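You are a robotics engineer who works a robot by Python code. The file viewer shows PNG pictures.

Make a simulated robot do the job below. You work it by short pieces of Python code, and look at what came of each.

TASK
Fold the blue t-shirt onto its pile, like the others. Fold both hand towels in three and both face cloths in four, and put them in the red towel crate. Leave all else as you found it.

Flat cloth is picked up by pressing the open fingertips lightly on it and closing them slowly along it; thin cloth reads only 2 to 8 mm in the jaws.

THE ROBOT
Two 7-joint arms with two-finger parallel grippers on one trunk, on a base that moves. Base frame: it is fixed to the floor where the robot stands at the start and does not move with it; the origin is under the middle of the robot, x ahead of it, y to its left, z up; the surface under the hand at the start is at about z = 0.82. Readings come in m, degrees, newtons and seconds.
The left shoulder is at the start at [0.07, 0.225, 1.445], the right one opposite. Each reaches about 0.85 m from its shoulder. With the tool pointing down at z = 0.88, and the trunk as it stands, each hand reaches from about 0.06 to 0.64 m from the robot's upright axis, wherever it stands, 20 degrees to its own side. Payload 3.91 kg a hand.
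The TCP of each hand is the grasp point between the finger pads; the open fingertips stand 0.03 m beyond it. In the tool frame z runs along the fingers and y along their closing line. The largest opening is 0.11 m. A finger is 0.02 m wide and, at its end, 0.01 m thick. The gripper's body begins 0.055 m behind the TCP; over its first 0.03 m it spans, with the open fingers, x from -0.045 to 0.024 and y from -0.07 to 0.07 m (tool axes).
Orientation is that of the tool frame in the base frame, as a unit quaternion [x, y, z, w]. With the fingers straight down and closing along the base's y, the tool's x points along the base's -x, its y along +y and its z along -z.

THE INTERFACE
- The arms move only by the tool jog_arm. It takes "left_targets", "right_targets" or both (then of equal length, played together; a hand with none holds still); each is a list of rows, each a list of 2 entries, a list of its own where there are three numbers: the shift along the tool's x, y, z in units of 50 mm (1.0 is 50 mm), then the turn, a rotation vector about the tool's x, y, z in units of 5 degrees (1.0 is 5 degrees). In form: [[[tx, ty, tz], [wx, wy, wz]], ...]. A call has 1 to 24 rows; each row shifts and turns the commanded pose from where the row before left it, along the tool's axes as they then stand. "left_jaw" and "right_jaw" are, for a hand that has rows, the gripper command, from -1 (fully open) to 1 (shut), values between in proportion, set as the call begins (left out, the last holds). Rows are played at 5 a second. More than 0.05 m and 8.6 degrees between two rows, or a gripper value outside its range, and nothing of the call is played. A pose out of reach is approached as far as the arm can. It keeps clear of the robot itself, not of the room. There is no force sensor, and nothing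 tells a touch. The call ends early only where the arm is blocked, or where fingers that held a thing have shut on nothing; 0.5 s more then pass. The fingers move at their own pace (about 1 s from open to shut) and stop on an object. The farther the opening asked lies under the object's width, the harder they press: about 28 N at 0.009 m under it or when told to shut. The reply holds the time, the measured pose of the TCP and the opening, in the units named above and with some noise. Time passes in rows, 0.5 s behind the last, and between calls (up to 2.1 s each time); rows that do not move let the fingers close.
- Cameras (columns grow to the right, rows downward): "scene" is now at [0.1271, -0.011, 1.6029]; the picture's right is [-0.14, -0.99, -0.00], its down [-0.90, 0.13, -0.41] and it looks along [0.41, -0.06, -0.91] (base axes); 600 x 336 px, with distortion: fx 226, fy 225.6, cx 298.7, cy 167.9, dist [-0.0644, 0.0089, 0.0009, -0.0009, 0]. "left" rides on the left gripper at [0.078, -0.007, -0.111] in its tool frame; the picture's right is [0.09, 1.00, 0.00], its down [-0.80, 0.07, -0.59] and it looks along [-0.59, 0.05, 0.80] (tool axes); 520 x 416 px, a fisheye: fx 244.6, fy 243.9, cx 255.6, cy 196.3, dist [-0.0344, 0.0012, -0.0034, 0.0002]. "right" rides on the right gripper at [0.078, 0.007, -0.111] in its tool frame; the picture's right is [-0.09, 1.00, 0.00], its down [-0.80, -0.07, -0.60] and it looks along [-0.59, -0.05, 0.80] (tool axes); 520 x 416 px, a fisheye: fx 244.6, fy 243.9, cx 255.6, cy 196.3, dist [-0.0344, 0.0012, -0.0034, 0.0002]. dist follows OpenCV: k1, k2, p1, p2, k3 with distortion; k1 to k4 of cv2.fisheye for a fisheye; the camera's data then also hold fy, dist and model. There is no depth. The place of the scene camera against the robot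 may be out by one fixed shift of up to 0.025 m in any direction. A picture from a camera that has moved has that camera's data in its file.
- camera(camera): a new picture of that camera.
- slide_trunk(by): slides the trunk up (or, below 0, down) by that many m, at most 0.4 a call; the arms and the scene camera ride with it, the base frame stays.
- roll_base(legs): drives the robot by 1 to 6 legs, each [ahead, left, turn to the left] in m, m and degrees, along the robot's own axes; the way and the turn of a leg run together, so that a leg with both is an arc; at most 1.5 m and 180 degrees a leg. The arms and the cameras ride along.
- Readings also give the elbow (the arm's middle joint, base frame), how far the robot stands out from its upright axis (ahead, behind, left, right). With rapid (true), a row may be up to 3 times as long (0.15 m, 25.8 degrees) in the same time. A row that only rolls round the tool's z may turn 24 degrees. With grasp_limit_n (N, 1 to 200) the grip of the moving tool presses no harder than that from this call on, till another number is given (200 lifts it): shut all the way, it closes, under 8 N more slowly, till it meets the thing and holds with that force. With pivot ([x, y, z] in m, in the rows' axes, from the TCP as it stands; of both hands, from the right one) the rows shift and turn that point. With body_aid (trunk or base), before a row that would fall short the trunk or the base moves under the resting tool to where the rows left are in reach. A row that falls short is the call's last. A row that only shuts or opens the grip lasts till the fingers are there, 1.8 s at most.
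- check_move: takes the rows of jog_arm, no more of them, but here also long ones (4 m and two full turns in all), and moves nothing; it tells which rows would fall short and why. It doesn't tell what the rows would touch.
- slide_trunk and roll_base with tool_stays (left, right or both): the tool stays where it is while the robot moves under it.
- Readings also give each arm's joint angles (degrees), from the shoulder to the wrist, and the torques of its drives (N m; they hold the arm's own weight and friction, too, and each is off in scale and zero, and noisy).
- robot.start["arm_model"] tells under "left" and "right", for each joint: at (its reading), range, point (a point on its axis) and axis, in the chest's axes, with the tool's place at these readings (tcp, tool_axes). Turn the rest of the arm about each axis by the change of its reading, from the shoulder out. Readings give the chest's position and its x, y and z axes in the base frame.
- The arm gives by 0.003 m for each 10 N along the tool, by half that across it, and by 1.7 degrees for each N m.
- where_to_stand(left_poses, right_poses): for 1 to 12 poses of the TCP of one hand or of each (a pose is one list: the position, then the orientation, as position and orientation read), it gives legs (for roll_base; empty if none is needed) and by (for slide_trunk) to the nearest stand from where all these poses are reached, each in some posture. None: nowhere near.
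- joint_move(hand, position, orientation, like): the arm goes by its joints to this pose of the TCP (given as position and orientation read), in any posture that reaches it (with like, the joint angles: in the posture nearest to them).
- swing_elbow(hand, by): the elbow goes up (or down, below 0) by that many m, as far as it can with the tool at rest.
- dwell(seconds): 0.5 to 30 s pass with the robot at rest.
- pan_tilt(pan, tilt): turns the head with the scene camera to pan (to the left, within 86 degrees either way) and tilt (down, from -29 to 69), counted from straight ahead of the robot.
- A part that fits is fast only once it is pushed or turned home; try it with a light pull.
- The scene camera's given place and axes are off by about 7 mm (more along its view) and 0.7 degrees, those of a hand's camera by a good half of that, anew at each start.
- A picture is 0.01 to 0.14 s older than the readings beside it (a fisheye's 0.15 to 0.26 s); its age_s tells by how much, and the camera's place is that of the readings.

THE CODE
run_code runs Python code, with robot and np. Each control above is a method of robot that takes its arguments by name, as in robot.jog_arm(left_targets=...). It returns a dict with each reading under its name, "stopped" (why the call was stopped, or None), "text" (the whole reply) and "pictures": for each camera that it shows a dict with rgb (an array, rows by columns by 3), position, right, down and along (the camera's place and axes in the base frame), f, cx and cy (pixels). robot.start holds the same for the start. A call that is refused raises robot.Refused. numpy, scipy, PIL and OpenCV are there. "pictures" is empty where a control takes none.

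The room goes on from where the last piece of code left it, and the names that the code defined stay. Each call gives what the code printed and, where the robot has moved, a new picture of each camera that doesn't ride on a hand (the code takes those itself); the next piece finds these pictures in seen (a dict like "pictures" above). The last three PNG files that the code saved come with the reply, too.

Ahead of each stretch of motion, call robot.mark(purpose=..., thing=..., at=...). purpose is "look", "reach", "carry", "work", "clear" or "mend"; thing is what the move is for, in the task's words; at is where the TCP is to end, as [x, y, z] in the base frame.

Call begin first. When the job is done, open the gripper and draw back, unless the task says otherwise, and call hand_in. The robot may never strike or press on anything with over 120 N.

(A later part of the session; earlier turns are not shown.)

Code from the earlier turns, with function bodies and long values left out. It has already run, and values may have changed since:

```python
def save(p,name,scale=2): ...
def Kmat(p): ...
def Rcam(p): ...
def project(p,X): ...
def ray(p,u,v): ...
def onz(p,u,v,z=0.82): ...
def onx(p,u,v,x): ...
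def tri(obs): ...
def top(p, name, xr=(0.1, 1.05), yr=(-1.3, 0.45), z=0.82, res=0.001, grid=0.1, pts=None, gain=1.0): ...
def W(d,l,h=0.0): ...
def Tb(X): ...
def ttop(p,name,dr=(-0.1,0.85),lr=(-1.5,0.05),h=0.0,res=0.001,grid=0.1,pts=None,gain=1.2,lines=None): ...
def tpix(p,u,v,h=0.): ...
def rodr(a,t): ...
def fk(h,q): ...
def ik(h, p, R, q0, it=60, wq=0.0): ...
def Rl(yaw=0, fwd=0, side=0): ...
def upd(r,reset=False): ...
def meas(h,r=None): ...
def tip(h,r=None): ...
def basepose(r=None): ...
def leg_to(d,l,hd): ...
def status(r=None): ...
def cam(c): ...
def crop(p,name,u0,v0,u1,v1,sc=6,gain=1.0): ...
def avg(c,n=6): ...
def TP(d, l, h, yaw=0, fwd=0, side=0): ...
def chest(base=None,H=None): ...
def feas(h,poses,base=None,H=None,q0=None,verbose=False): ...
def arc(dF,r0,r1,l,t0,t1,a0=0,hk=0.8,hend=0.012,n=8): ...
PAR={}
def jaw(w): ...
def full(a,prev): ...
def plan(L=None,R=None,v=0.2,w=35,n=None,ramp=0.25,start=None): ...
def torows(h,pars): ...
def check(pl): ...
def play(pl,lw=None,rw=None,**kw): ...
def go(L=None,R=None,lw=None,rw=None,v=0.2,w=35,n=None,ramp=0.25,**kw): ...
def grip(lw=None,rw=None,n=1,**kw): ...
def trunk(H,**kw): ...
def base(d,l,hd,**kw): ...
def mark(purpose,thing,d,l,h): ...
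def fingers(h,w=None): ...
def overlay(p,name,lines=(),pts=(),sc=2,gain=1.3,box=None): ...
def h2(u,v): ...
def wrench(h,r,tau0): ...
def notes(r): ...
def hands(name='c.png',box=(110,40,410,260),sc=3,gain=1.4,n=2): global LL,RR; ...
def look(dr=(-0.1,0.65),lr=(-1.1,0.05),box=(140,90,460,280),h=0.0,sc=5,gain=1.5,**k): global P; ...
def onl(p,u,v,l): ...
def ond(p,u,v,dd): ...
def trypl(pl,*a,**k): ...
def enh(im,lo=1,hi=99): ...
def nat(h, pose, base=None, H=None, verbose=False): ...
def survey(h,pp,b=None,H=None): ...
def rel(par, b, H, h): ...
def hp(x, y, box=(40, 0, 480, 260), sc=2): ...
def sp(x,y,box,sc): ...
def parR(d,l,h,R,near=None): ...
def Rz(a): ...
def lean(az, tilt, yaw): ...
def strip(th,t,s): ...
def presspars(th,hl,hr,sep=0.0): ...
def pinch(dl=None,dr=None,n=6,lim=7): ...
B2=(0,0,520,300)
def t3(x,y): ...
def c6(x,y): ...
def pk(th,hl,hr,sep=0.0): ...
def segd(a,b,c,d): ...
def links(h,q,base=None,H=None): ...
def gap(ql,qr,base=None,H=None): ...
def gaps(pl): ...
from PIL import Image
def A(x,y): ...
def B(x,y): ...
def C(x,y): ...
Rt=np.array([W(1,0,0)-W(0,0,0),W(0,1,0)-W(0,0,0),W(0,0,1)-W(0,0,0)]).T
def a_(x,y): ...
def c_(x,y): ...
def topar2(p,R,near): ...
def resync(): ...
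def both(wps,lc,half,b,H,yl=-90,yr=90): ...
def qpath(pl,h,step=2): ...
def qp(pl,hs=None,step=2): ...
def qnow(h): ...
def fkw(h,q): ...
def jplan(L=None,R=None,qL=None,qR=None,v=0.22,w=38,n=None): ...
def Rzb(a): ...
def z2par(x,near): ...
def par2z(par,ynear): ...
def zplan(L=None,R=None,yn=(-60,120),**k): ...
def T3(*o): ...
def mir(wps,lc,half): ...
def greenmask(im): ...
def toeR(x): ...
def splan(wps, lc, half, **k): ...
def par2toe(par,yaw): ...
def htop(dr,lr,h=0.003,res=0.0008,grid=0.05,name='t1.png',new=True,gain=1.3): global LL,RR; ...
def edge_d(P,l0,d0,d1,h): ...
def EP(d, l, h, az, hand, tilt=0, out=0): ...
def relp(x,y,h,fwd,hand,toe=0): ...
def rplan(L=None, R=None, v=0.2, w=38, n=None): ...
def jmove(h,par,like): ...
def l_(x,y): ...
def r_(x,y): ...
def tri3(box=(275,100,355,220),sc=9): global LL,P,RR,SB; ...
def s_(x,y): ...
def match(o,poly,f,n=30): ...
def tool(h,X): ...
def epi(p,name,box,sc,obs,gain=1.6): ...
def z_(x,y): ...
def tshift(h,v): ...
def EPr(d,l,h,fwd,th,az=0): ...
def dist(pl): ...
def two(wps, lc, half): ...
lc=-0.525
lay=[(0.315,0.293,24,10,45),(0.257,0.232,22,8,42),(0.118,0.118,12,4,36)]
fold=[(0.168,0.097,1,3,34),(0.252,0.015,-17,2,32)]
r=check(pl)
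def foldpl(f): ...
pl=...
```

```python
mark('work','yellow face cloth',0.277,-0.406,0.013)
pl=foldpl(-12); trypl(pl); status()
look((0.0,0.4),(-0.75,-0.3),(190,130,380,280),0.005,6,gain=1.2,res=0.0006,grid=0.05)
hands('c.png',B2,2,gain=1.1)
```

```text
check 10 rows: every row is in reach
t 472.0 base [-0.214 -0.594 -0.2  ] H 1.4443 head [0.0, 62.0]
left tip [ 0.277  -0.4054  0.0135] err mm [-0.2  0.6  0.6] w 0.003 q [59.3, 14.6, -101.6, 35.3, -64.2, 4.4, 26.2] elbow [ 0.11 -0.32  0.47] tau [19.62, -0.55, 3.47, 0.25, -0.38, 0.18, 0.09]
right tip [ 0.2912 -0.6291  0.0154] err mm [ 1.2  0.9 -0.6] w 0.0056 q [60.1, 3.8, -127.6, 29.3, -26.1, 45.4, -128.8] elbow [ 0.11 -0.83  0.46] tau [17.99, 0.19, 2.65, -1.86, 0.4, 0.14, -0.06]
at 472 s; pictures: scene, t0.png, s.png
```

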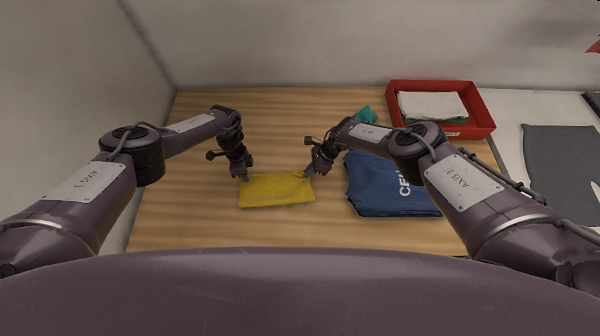

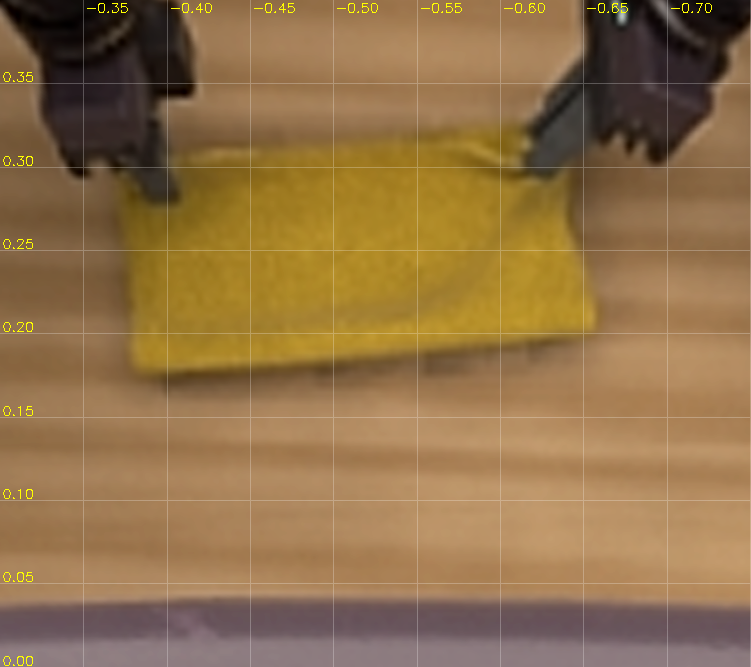

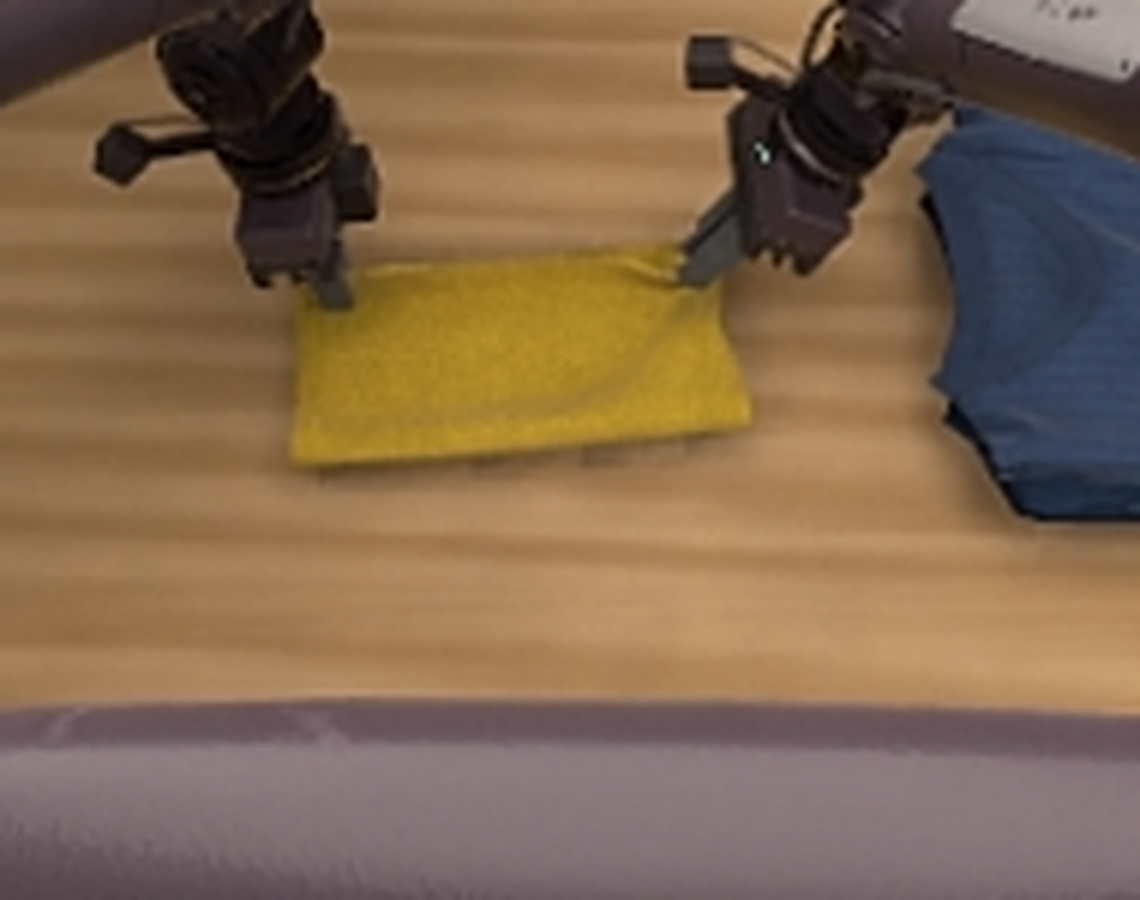

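View /workdir/runs/start0/c.png

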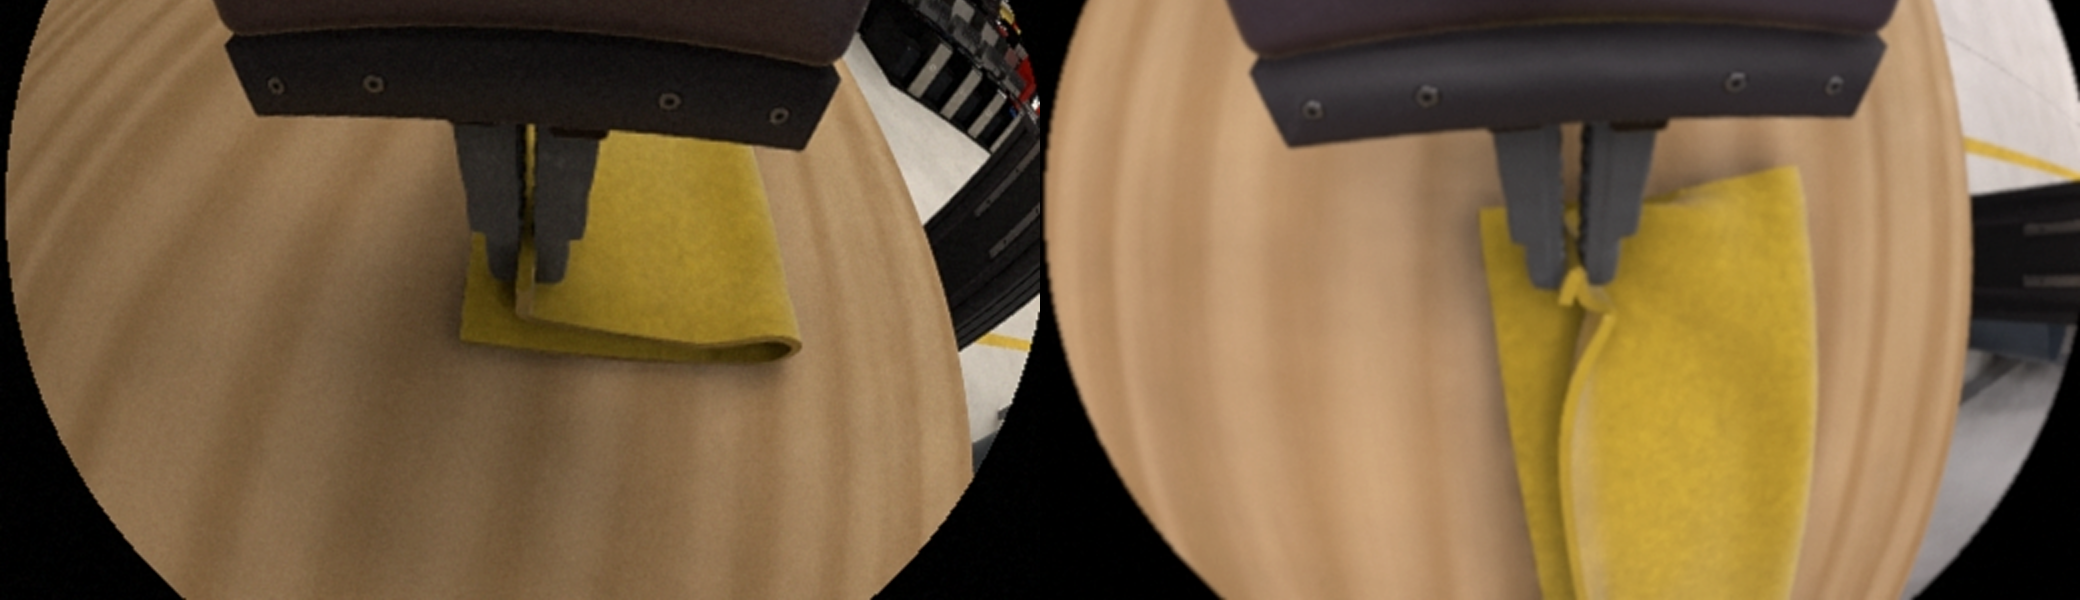

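```python
mark('clear','yellow face cloth',0.30,-0.42,0.08)
L=[EP(0.278,-0.406,0.017,3,'left',-12,2)]; R=[EPr(0.291,-0.631,0.019,-12,33,3)]
play(rplan(L=L,R=R,n=3),0.02,0.022)
L=[EP(0.302,-0.405,0.019,3,'left',-6,2),EP(0.32,-0.41,0.045,0,'left',0,2),EP(0.30,-0.44,0.09,-20,'left',4,6)]
R=[EPr(0.303,-0.648,0.026,-7,33,3),EPr(0.31,-0.68,0.065,-2,33,3),EPr(0.28,-0.76,0.17,8,30,0)]
pl=rplan(L=L,R=R,v=0.14,w=35); qp(pl); trypl(pl); status()
look((0.05,0.4),(-0.75,-0.3),(200,140,360,250),0.005,7,gain=1.2,res=0.0005,grid=0.05)
hands('c.png',B2,2,gain=1.1)
```

```text
left maxerr 0.0008
  q3 [-101 -100 -100 -101 -101] -101
  q4 [37 49 58 65 71] 71
  q5 [-61 -58 -57 -57 -56] -55
  q6 [ 2 -4 -6 -6 -6] -6
  q7 [27 29 25 21 18] 18
right maxerr 0.0011
  q3 [-126 -124 -124 -125 -126] -125
  q4 [36 53 69 83 94] 93
  q5 [-25 -24 -24 -25 -26] -26
  q6 [41 32 24 18 13] 12
  q7 [-131 -133 -134 -136 -137] -137
check 9 rows: every row is in reach
t 476.7 base [-0.214 -0.594 -0.2  ] H 1.4443 head [0.0, 62.0]
left tip [ 0.2987 -0.4406  0.0913] err mm [-1.3 -0.6  1.3] w 0.0199 q [68.4, 32.0, -102.7, 72.9, -55.3, -6.4, 19.3] elbow [ 0.1  -0.23  0.52] tau [18.83, -0.51, 6.72, 1.34, 0.29, 0.06, 0.01]
right tip [ 0.2792 -0.7608  0.1701] err mm [-0.8 -0.8  0.1] w 0.0216 q [86.6, 50.9, -124.6, 94.5, -27.0, 12.3, -138.0] elbow [ 0.06 -1.05  0.6 ] tau [14.44, 0.24, 6.9, 0.04, 0.88, 0.26, -0.01]
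at 477 s; pictures: scene, t0.png, s.png
```

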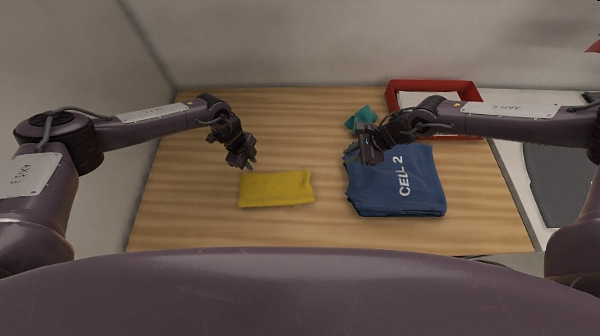

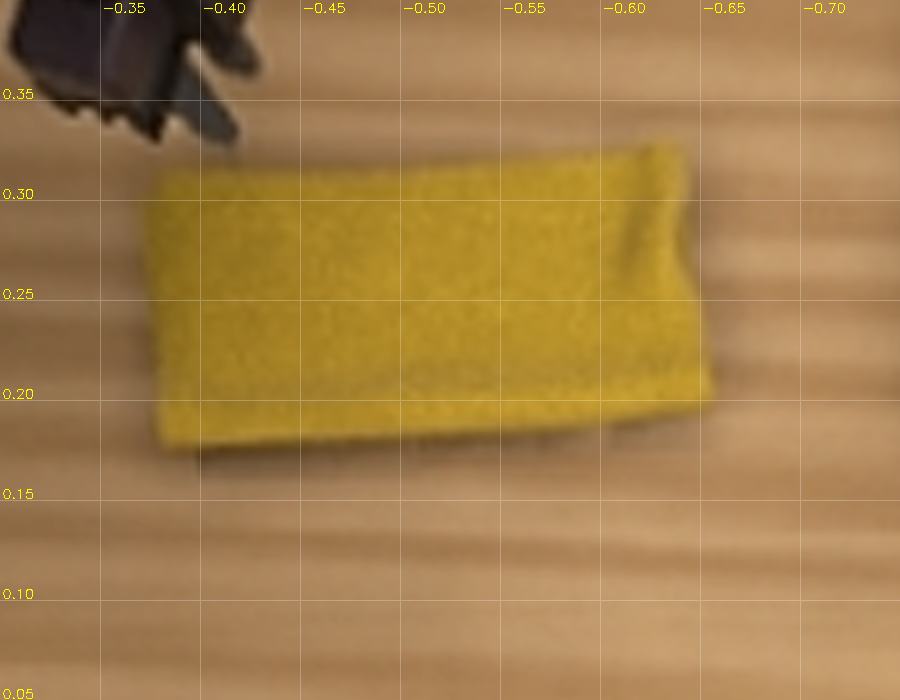

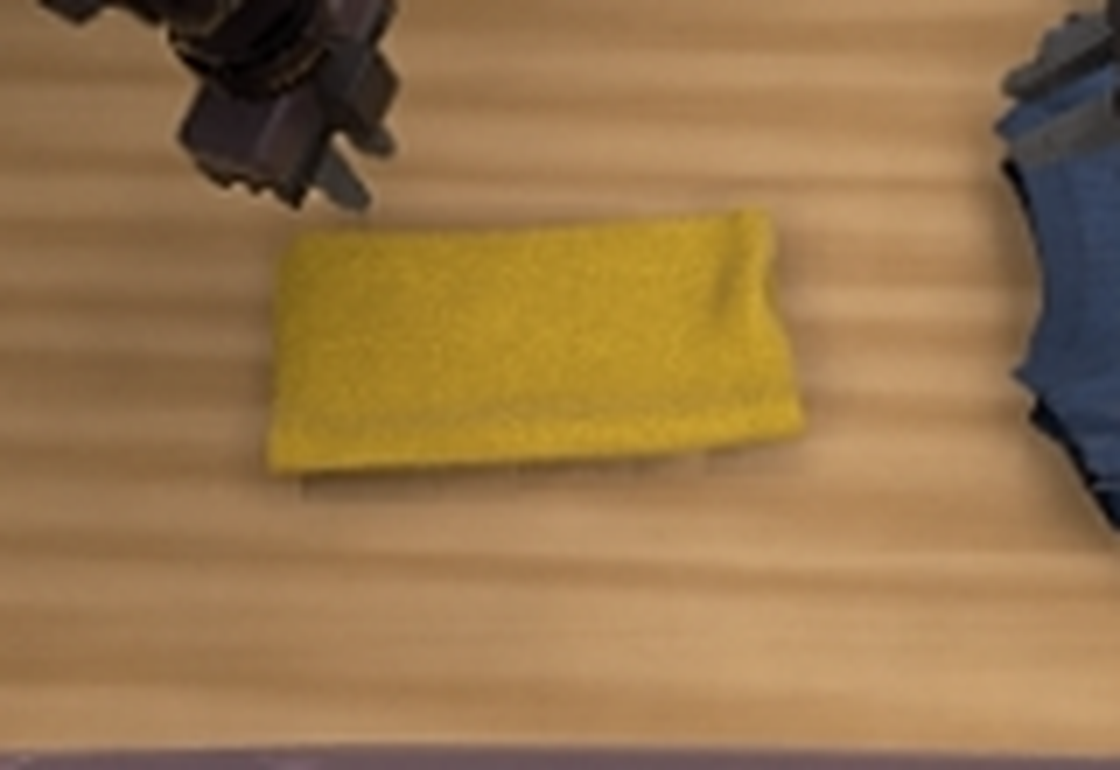

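View /workdir/runs/start0/c.png

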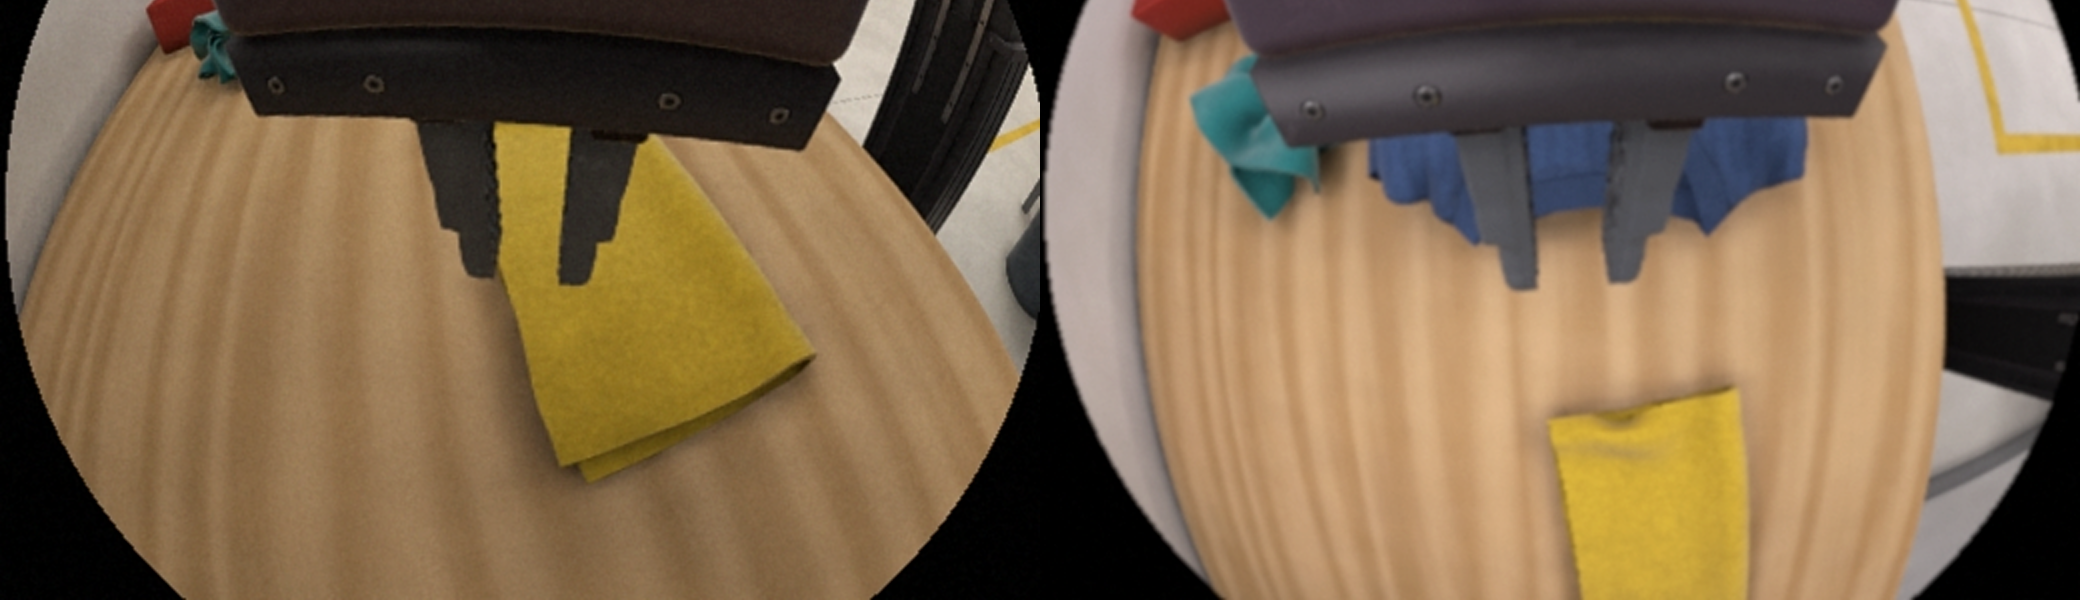

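```python
htop((0.1,0.38),(-0.72,-0.34),0.006,res=0.0005,gain=1.2)
def jprev(h,par,q0):
    e,q1=feas(h,[TP(*par)],q0=np.array(q0,float)); q1=q1[-1]; print(e,np.round(q1)); qa=qnow(h)
    for t in np.linspace(0,1,7):
        p,Rm=fkw(h,qa+(q1-qa)*t); print(np.round(Tb(p+0.03*Rm[:,2]),3),np.round(Rt.T@Rm[:,2],2))
    return q1
tr=EP(0.27,-0.88,0.22,0,'right',30,0)
q1=jprev('right',tr,[5,10,-15,110,-10,-75,-70])
```

```text
[0.00508923] [ -9.  -9.  19. 118. -26. -77. -85.]
[ 0.277 -0.76   0.172] [ 0.12  0.5  -0.86]
[ 0.287 -0.587  0.223] [ 0.23  0.65 -0.72]
[ 0.293 -0.467  0.321] [ 0.36  0.77 -0.52]
[ 0.332 -0.449  0.421] [ 0.56  0.75 -0.34]
[ 0.39  -0.543  0.45 ] [ 0.76  0.55 -0.33]
[ 0.396 -0.709  0.368] [ 0.79  0.25 -0.55]
[ 0.27 -0.88  0.22] [ 0.5  -0.   -0.87]
at 477 s; pictures: t1.png
```

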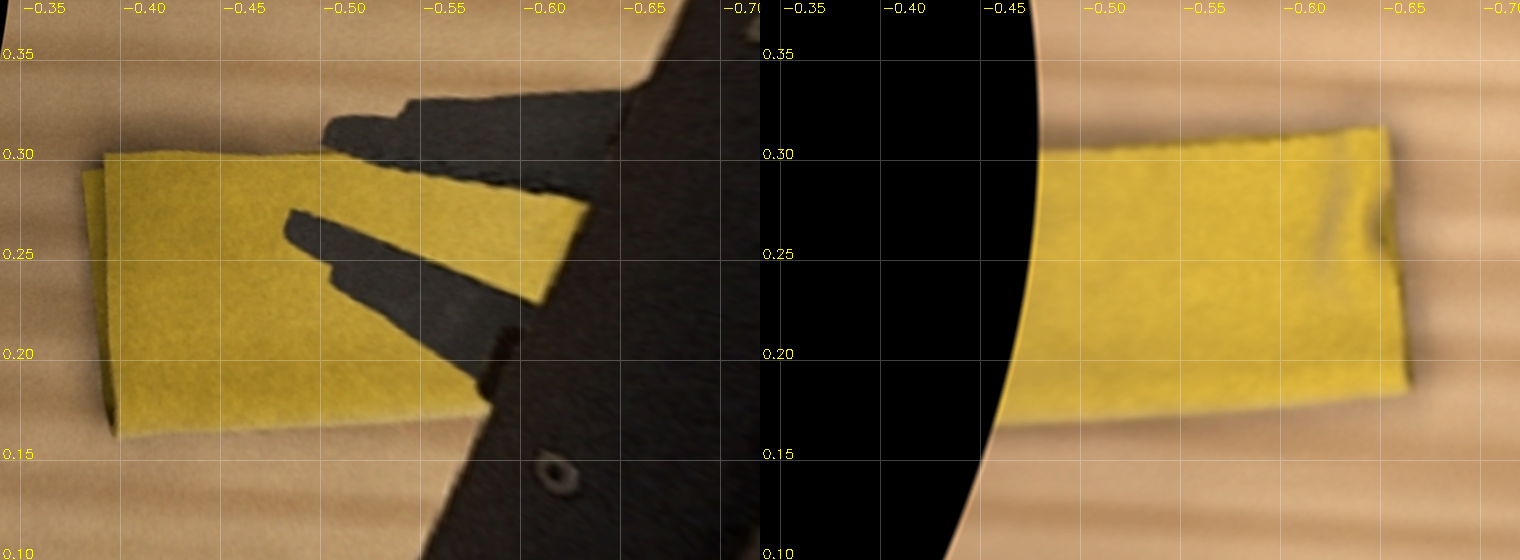

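```python
cc=(0.2495,-0.642)
L=[EP(0.275,-0.54,0.085,-52,'left',0,4),EP(0.252,-0.635,0.045,-85,'left',-5.5,0)]
R=[EP(0.27,-0.83,0.23,100,'right',18,-8),EP(0.27,-0.90,0.30,40,'right',40,0)]
print(np.round(PAR['right']),np.round(R,1))
pl=rplan(L=L,R=R,v=0.2,w=42); qp(pl); gaps(pl); check(pl)
```

```text
[  0.  -1.   0. 274.   7.  30.] [[  0.3  -0.8   0.2 189.5   4.8  19.1]
 [  0.3  -0.9   0.3 137.6  29.5  28.3]]
left maxerr 0.0007
  q3 [-103 -104 -105 -107 -108 -109 -111 -114 -117 -121 -124] -124
  q4 [71 70 69 68 66 64 61 57 52 46 39] 38
  q5 [-56 -56 -57 -58 -59 -60 -61 -61 -61 -61 -60] -60
  q6 [-6 -5 -5 -4 -3 -3 -2 -1  0  1  3] 2
  q7 [ 18  15  12   9   6   3  -2  -7 -12 -17 -22] -22
right maxerr 0.0003
  q3 [-124 -122 -120 -117 -115 -113 -111 -109 -108 -107 -107] -107
  q4 [ 95  96  98 100 100 100 102 106 110 113 116] 116
  q5 [-28 -31 -35 -39 -44 -50 -50 -45 -41 -37 -34] -33
  q6 [12  9  8  6  6  7  8  8  7  5  3] 3
  q7 [-133 -123 -110  -96  -81  -66  -54  -44  -35  -26  -18] -17
gap [0.273 0.265 0.259 0.25  0.229 0.209 0.197 0.189 0.181 0.176 0.174] q [  66.  -16. -124.   39.  -60.    3.  -22.] [  87.   91. -107.  116.  -34.    3.  -18.]
check 21 rows: every row is in reach
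at 477 s; pictures: scene
```

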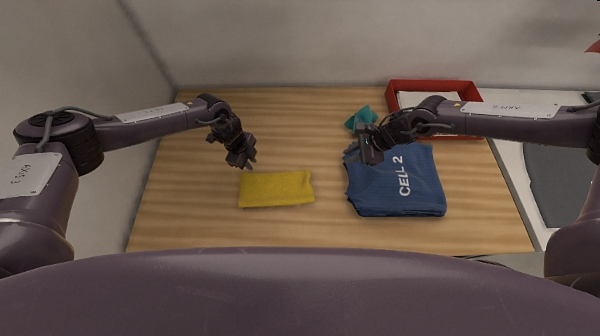

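```python
mark('reach','yellow face cloth',0.25,-0.642,0.0)
L=[EP(0.275,-0.54,0.09,-52,'left',0,4),EP(0.252,-0.637,0.085,-85,'left',-5.5,0)]
R=[EP(0.27,-0.83,0.24,100,'right',18,-8),EP(0.30,-0.86,0.33,35,'right',45,0)]
pl=rplan(L=L,R=R,v=0.2,w=42); trypl(pl,0.045,0.05)
def swing(h,by):
    r=robot.swing_elbow(hand=h,by=by); upd(r); resync(); print(r['stopped'])
swing('left',-0.16); swing('right',-0.25)
trunk(1.395); resync(); status()
htop((0.1,0.38),(-0.72,-0.34),0.006,res=0.0005,gain=1.2)
```

```text
check 21 rows: every row is in reach
None
None
t 489.5 base [-0.214 -0.594 -0.2  ] H 1.3949 head [0.0, 62.0]
left tip [ 0.2507 -0.6369  0.0368] err mm [0. 0. 0.] w 0.045 q [26.3, -8.8, -33.4, 57.5, -49.8, -85.9, -91.5] elbow [ 0.   -0.43  0.32] tau [15.27, -7.77, 1.18, 8.72, 0.16, -0.03, 0.0]
right tip [ 0.2992 -0.8596  0.2816] err mm [0. 0. 0.] w 0.0496 q [-1.3, 49.9, 9.1, 116.8, -68.1, -19.1, -26.7] elbow [-0.13 -1.05  0.38] tau [7.96, 8.13, 6.03, 3.56, 1.41, 0.17, -0.08]
at 490 s; pictures: scene, t1.png
```

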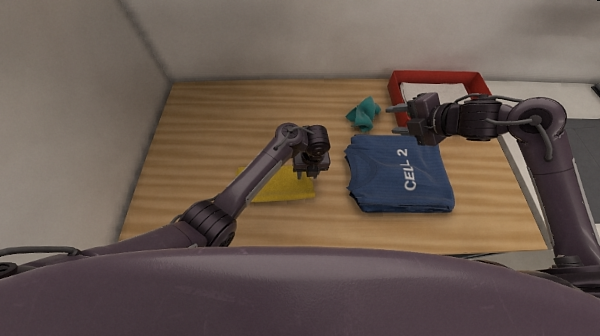

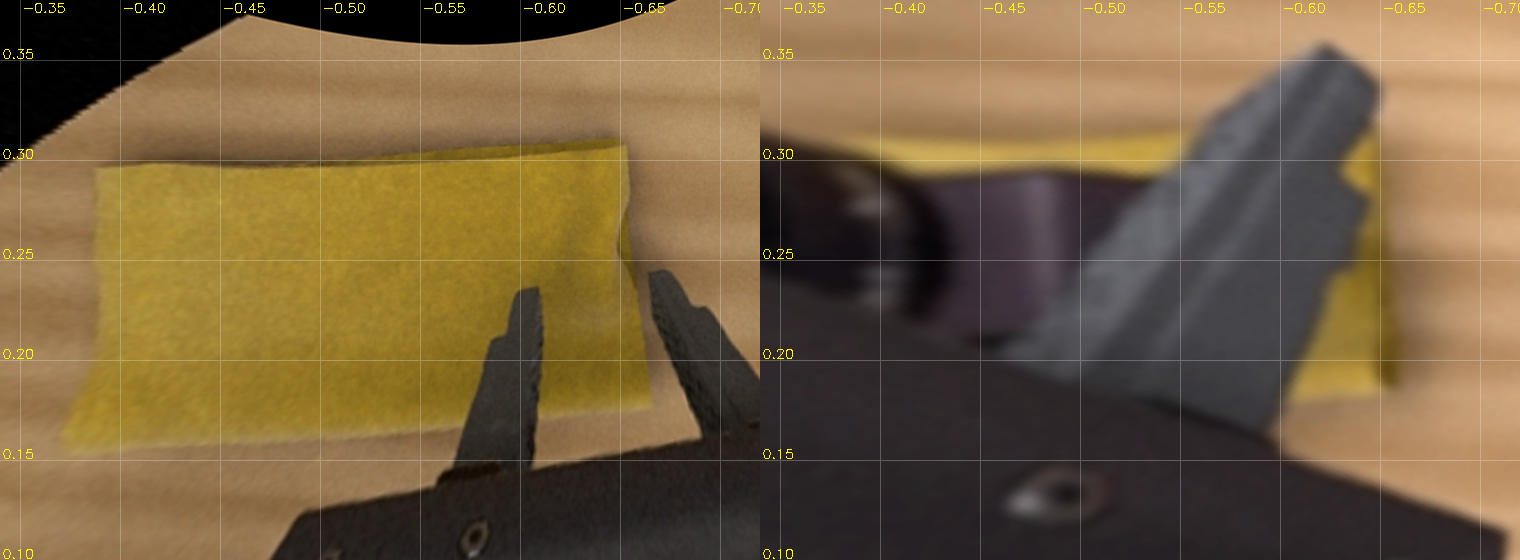

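```python
import inspect
status()
```

```text
t 489.5 base [-0.214 -0.594 -0.2  ] H 1.3949 head [0.0, 62.0]
left tip [ 0.2507 -0.6369  0.0368] err mm [0. 0. 0.] w 0.045 q [26.3, -8.8, -33.4, 57.5, -49.8, -85.9, -91.5] elbow [ 0.   -0.43  0.32] tau [15.27, -7.77, 1.18, 8.72, 0.16, -0.03, 0.0]
right tip [ 0.2992 -0.8596  0.2816] err mm [0. 0. 0.] w 0.0496 q [-1.3, 49.9, 9.1, 116.8, -68.1, -19.1, -26.7] elbow [-0.13 -1.05  0.38] tau [7.96, 8.13, 6.03, 3.56, 1.41, 0.17, -0.08]
at 490 s; pictures: none, as the robot has not moved
```

```python
look(dr=(0.0,0.8),lr=(-1.45,-0.2),box=(170,60,480,280),sc=4)
LL=avg('left',2)
ttop(LL,'t1.png',(0.1,0.4),(-0.75,-0.33),0.006,0.0005,0.05,gain=1.3)
print(PAR)
```

```text
{'left': array([ 2.50738762e-01, -6.36939855e-01,  3.68329706e-02, -1.74770754e+02,
       -4.24884099e-01,  5.37983599e+00]), 'right': array([  0.2991844 ,  -0.85959655,   0.28162541, 134.84780112,
        35.3600977 ,  30.06331823])}
at 490 s; pictures: t0.png, s.png, t1.png
```

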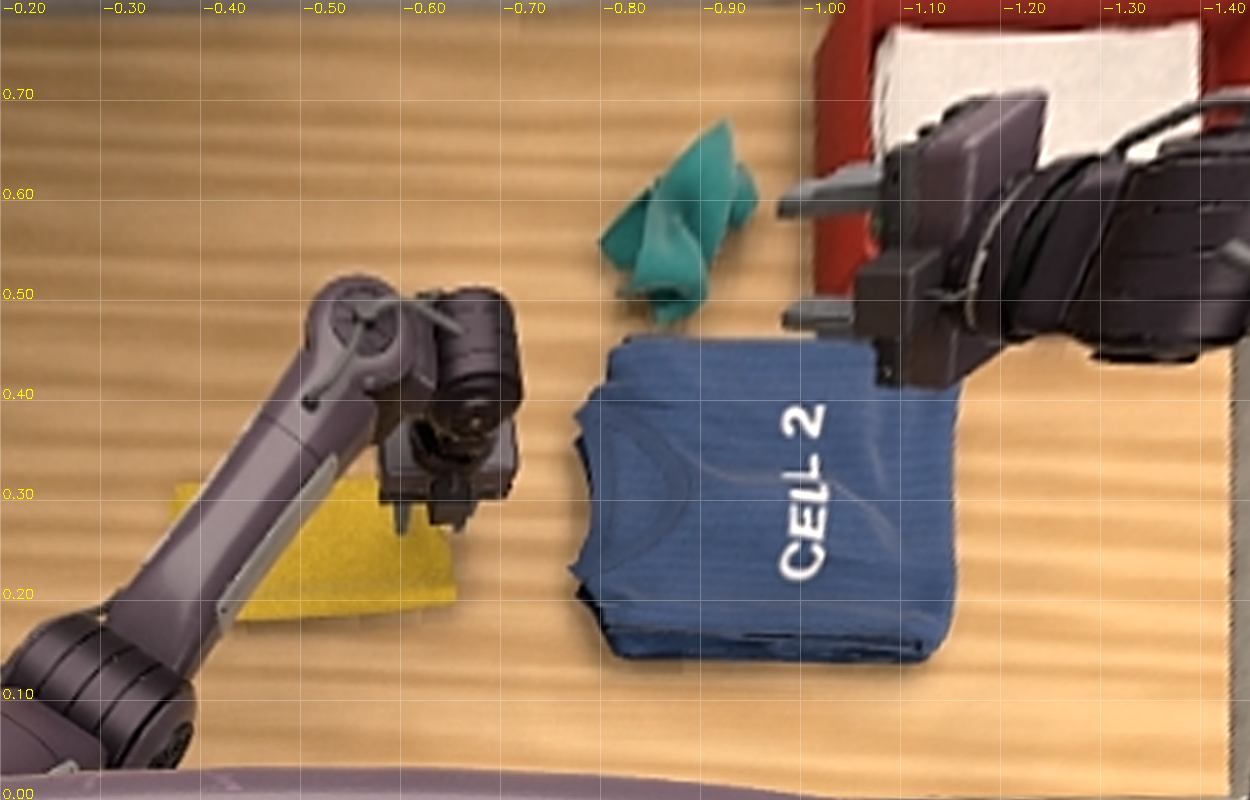

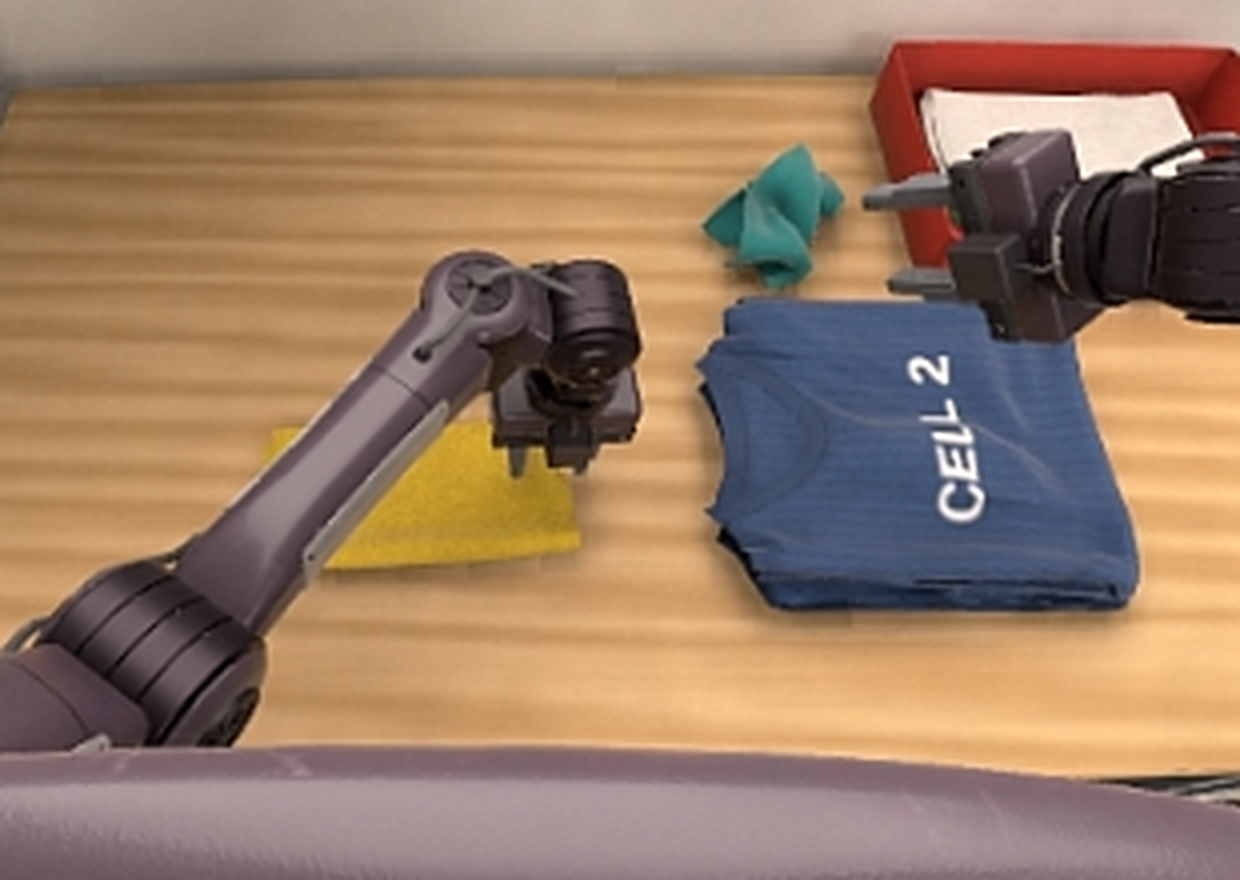

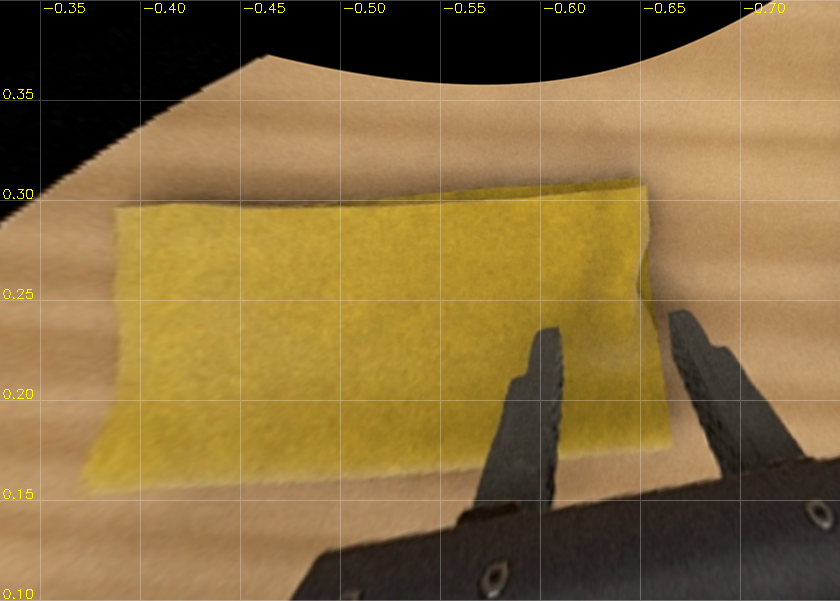

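```python
mark('reach','yellow face cloth',0.246,-0.625,0.002)
pl=rplan(L=[EP(0.246,-0.642,0.012,-85,'left',-5.5,0),EP(0.246,-0.642,0.0005,-85,'left',-5.5,0)],v=0.06)
if trypl(pl):
    pinch((-0.0015,0.017,0.001),None)
    grip(0,None,grasp_limit_n=30)
status()
LL=avg('left',2); crop(LL,'c.png',100,40,420,300,sc=3,gain=1.3)
```

```text
check 4 rows: every row is in reach
t 496.9 base [-0.214 -0.594 -0.2  ] H 1.395 head [0.0, 62.0]
left tip [ 0.2464 -0.627   0.0047] err mm [ 1.8 -1.9  3.2] w 0.0085 q [27.5, -6.1, -38.7, 53.6, -47.1, -78.8, -91.8] elbow [ 0.01 -0.42  0.32] tau [10.55, -4.99, 1.2, 4.87, -0.01, -0.15, 0.03]
right tip [ 0.2991 -0.8597  0.2809] err mm [-0.1 -0.1 -0.7] w 0.0496 q [-1.3, 49.9, 9.0, 116.6, -68.0, -19.1, -26.8] elbow [-0.13 -1.05  0.38] tau [8.63, 8.23, 5.91, 3.78, 1.33, 0.24, -0.07]
at 497 s; pictures: scene, c.png
```

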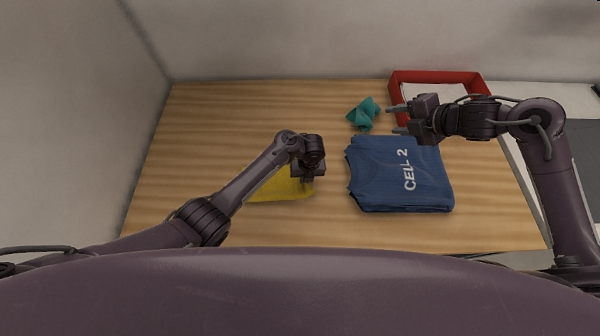

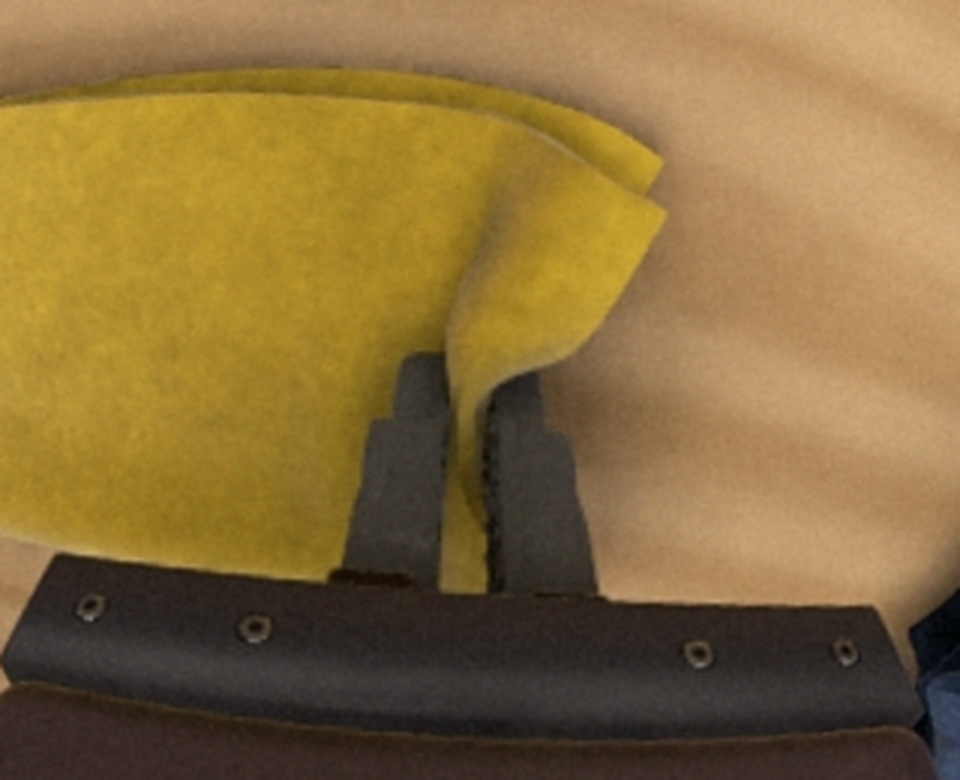

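```python
mark('work','yellow face cloth',0.234,-0.425,0.02)
pl=rplan(L=[EP(0.243,-0.59,0.043,-85,'left',3,0),EP(0.240,-0.53,0.078,-85,'left',14,0)],v=0.12)
qp(pl)
trypl(pl)
status()
LL=avg('left',2); RR=avg('right',2)
Image.fromarray(np.clip(np.hstack([LL['rgb'],RR['rgb']])*1.2,0,255).astype(np.uint8)).resize((2080,832),Image.BICUBIC).save('t1.png')
P=avg('scene',3); crop(P,'s.png',220,120,360,230,sc=7,gain=1.4)
```

```text
left maxerr 0.0018
  q3 [-35 -22  -6  12] 11
  q4 [58 69 77 81] 81
  q5 [-51 -61 -73 -82] -81
  q6 [-80 -83 -86 -92] -92
  q7 [ -92  -92  -94 -102] -102
check 7 rows: every row is in reach
t 500.5 base [-0.214 -0.594 -0.2  ] H 1.3948 head [0.0, 62.0]
left tip [ 0.2409 -0.5303  0.0775] err mm [ 1.  -0.5 -0.4] w 0.0076 q [55.9, 33.1, -82.5, 86.9, -64.0, -18.8, -41.2] elbow [ 0.08 -0.23  0.43] tau [17.18, -0.44, 7.14, 3.81, 0.35, 0.13, 0.1]
right tip [ 0.2999 -0.8599  0.2806] err mm [ 0.7 -0.3 -1. ] w 0.0496 q [-1.5, 49.9, 9.3, 116.6, -68.0, -18.9, -26.9] elbow [-0.13 -1.05  0.38] tau [8.61, 8.56, 6.19, 4.05, 1.25, 0.27, -0.03]
at 501 s; pictures: scene, s.png
```

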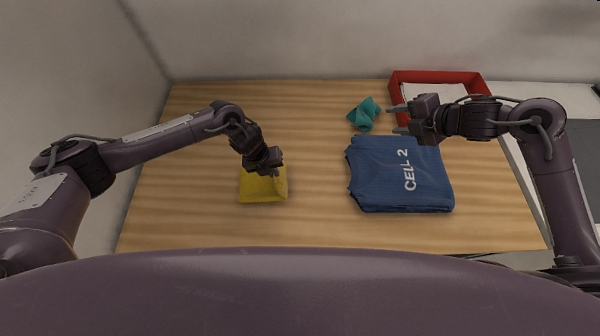

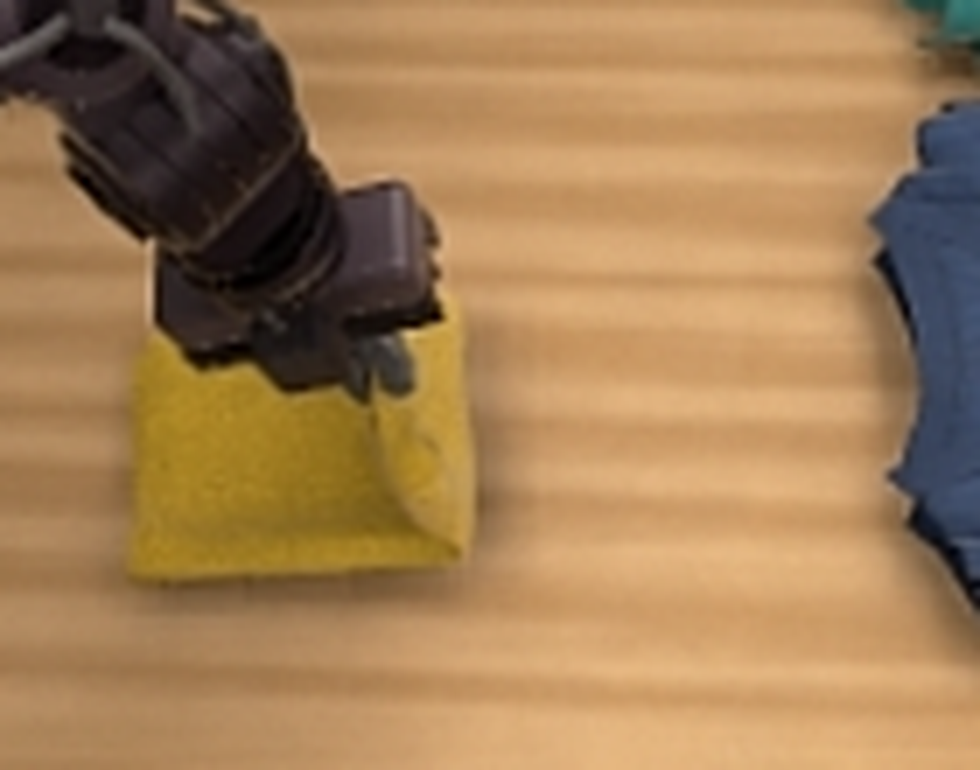

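View /workdir/runs/start0/t1.png

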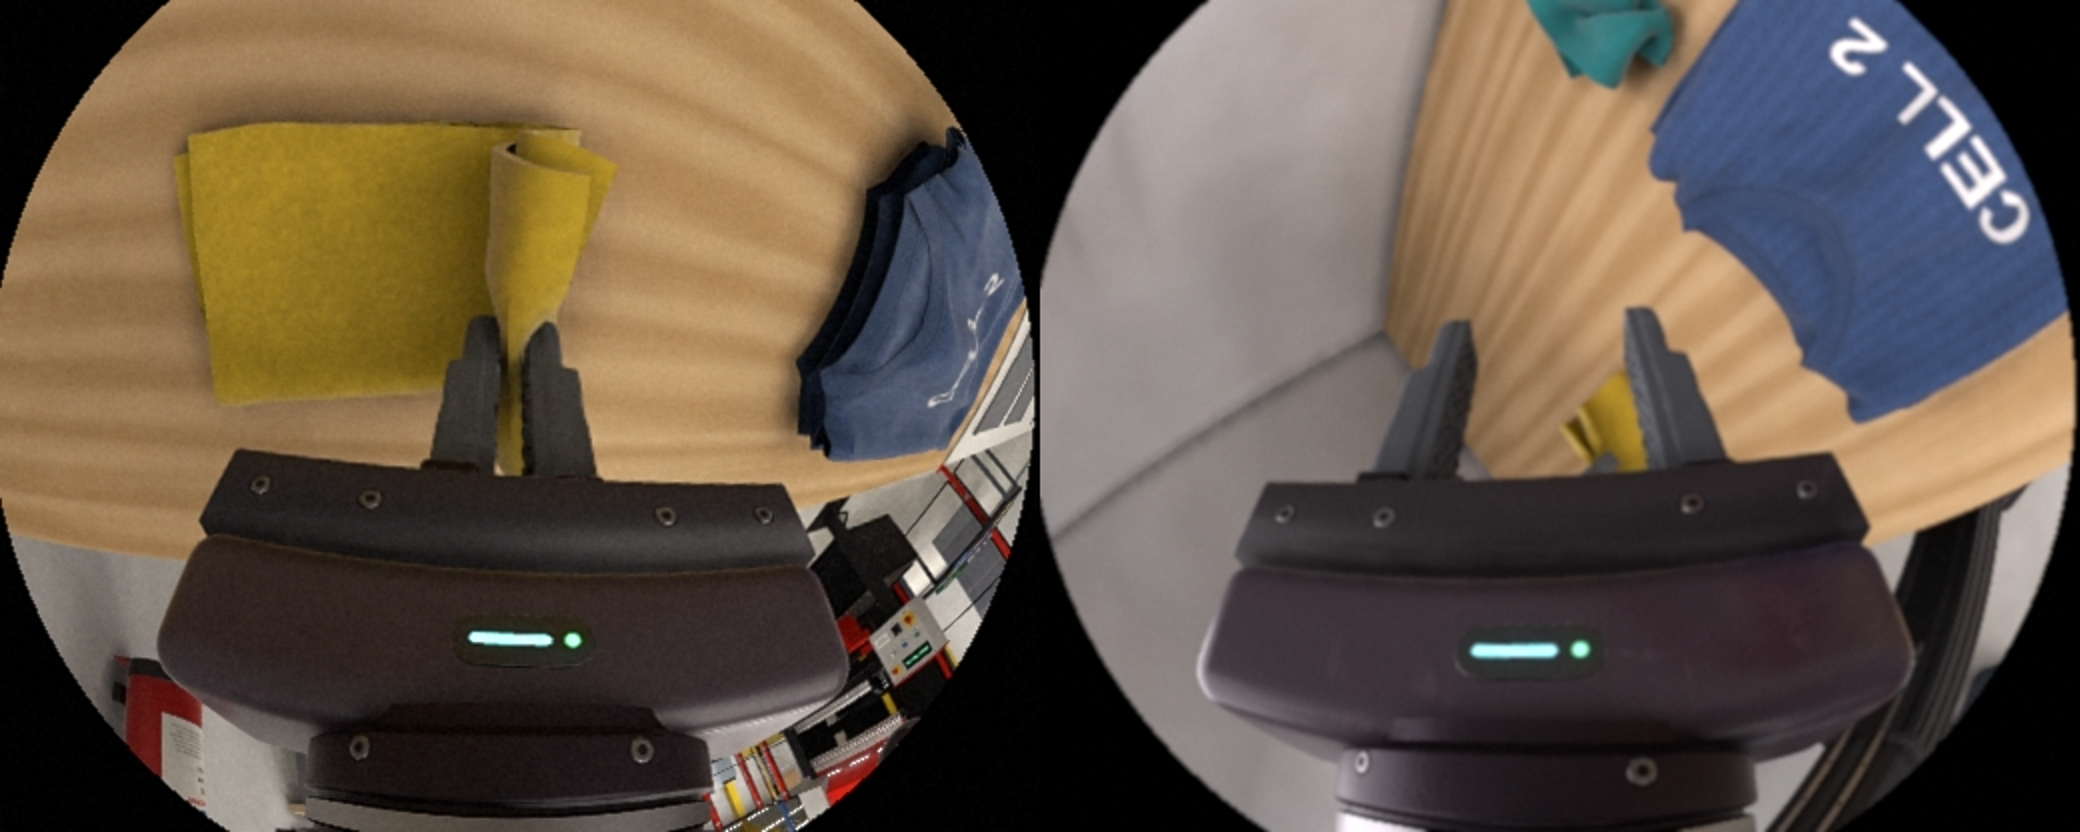

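```python
ttop(LL,'t0.png',(0.1,0.4),(-0.65,-0.33),0.006,0.0005,0.05,gain=1.3)
pl=rplan(L=[EP(0.237,-0.47,0.054,-85,'left',25,0),EP(0.234,-0.425,0.02,-85,'left',36,0)],v=0.1)
qp(pl); check(pl)
e,Q=feas('left',[TP(*x) for x in pl['left']]); print(Q[-1].round())
```

```text
left maxerr 0.0004
  q3 [-82 -81 -81 -81] -80
  q4 [88 88 86 80] 76
  q5 [-61 -55 -48 -43] -41
  q6 [-16 -10  -1   8] 12
  q7 [-44 -51 -59 -66] -68
check 8 rows: every row is in reach
[ 43.  50. -81.  77. -41.  13. -68.]
at 501 s; pictures: scene, t0.png
```

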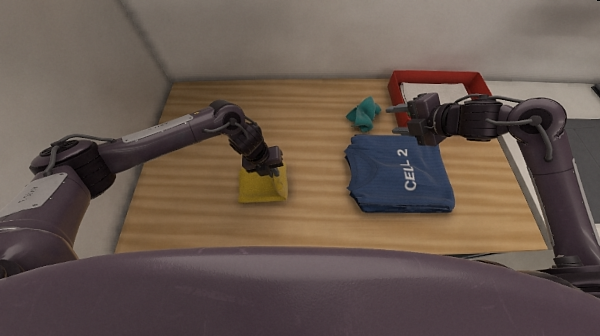

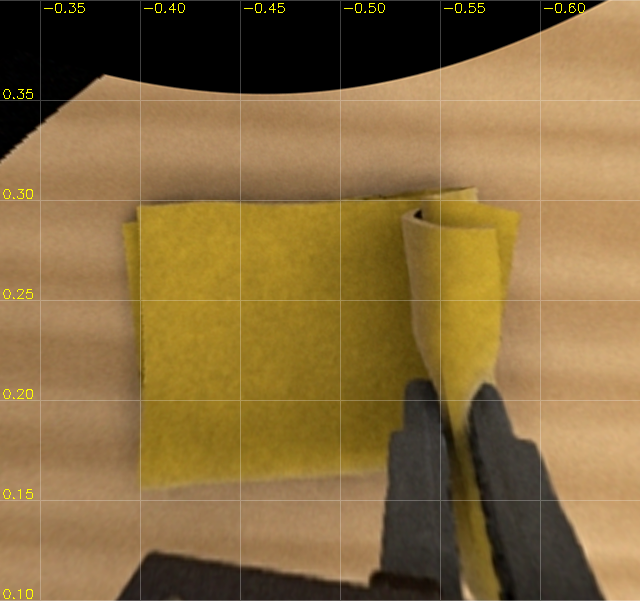

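```python
pl=rplan(L=[EP(0.237,-0.472,0.054,-85,'left',25,0),EP(0.234,-0.429,0.02,-85,'left',36,0)],v=0.1)
trypl(pl)
status()
LL=avg('left',2)
ttop(LL,'t0.png',(0.1,0.4),(-0.65,-0.33),0.012,0.0005,0.05,gain=1.3)
crop(LL,'t1.png',60,0,460,300,sc=3,gain=1.3)
P=avg('scene',3); crop(P,'s.png',200,120,340,230,sc=7,gain=1.4)
```

```text
check 8 rows: every row is in reach
t 503.1 base [-0.214 -0.594 -0.2  ] H 1.3948 head [0.0, 62.0]
left tip [ 0.2357 -0.4293  0.0192] err mm [ 1.7 -0.4 -0.8] w 0.0073 q [42.8, 49.8, -79.9, 77.4, -41.8, 11.6, -68.3] elbow [ 0.   -0.16  0.42] tau [13.5, 4.85, 6.01, 3.54, 0.51, 0.41, 0.07]
right tip [ 0.2996 -0.8587  0.2809] err mm [ 0.4  0.9 -0.7] w 0.0496 q [-1.5, 49.9, 9.2, 116.6, -68.0, -18.9, -27.0] elbow [-0.13 -1.05  0.38] tau [8.48, 8.43, 6.11, 4.01, 1.24, 0.22, -0.04]
at 503 s; pictures: scene, t0.png, t1.png, s.png
```

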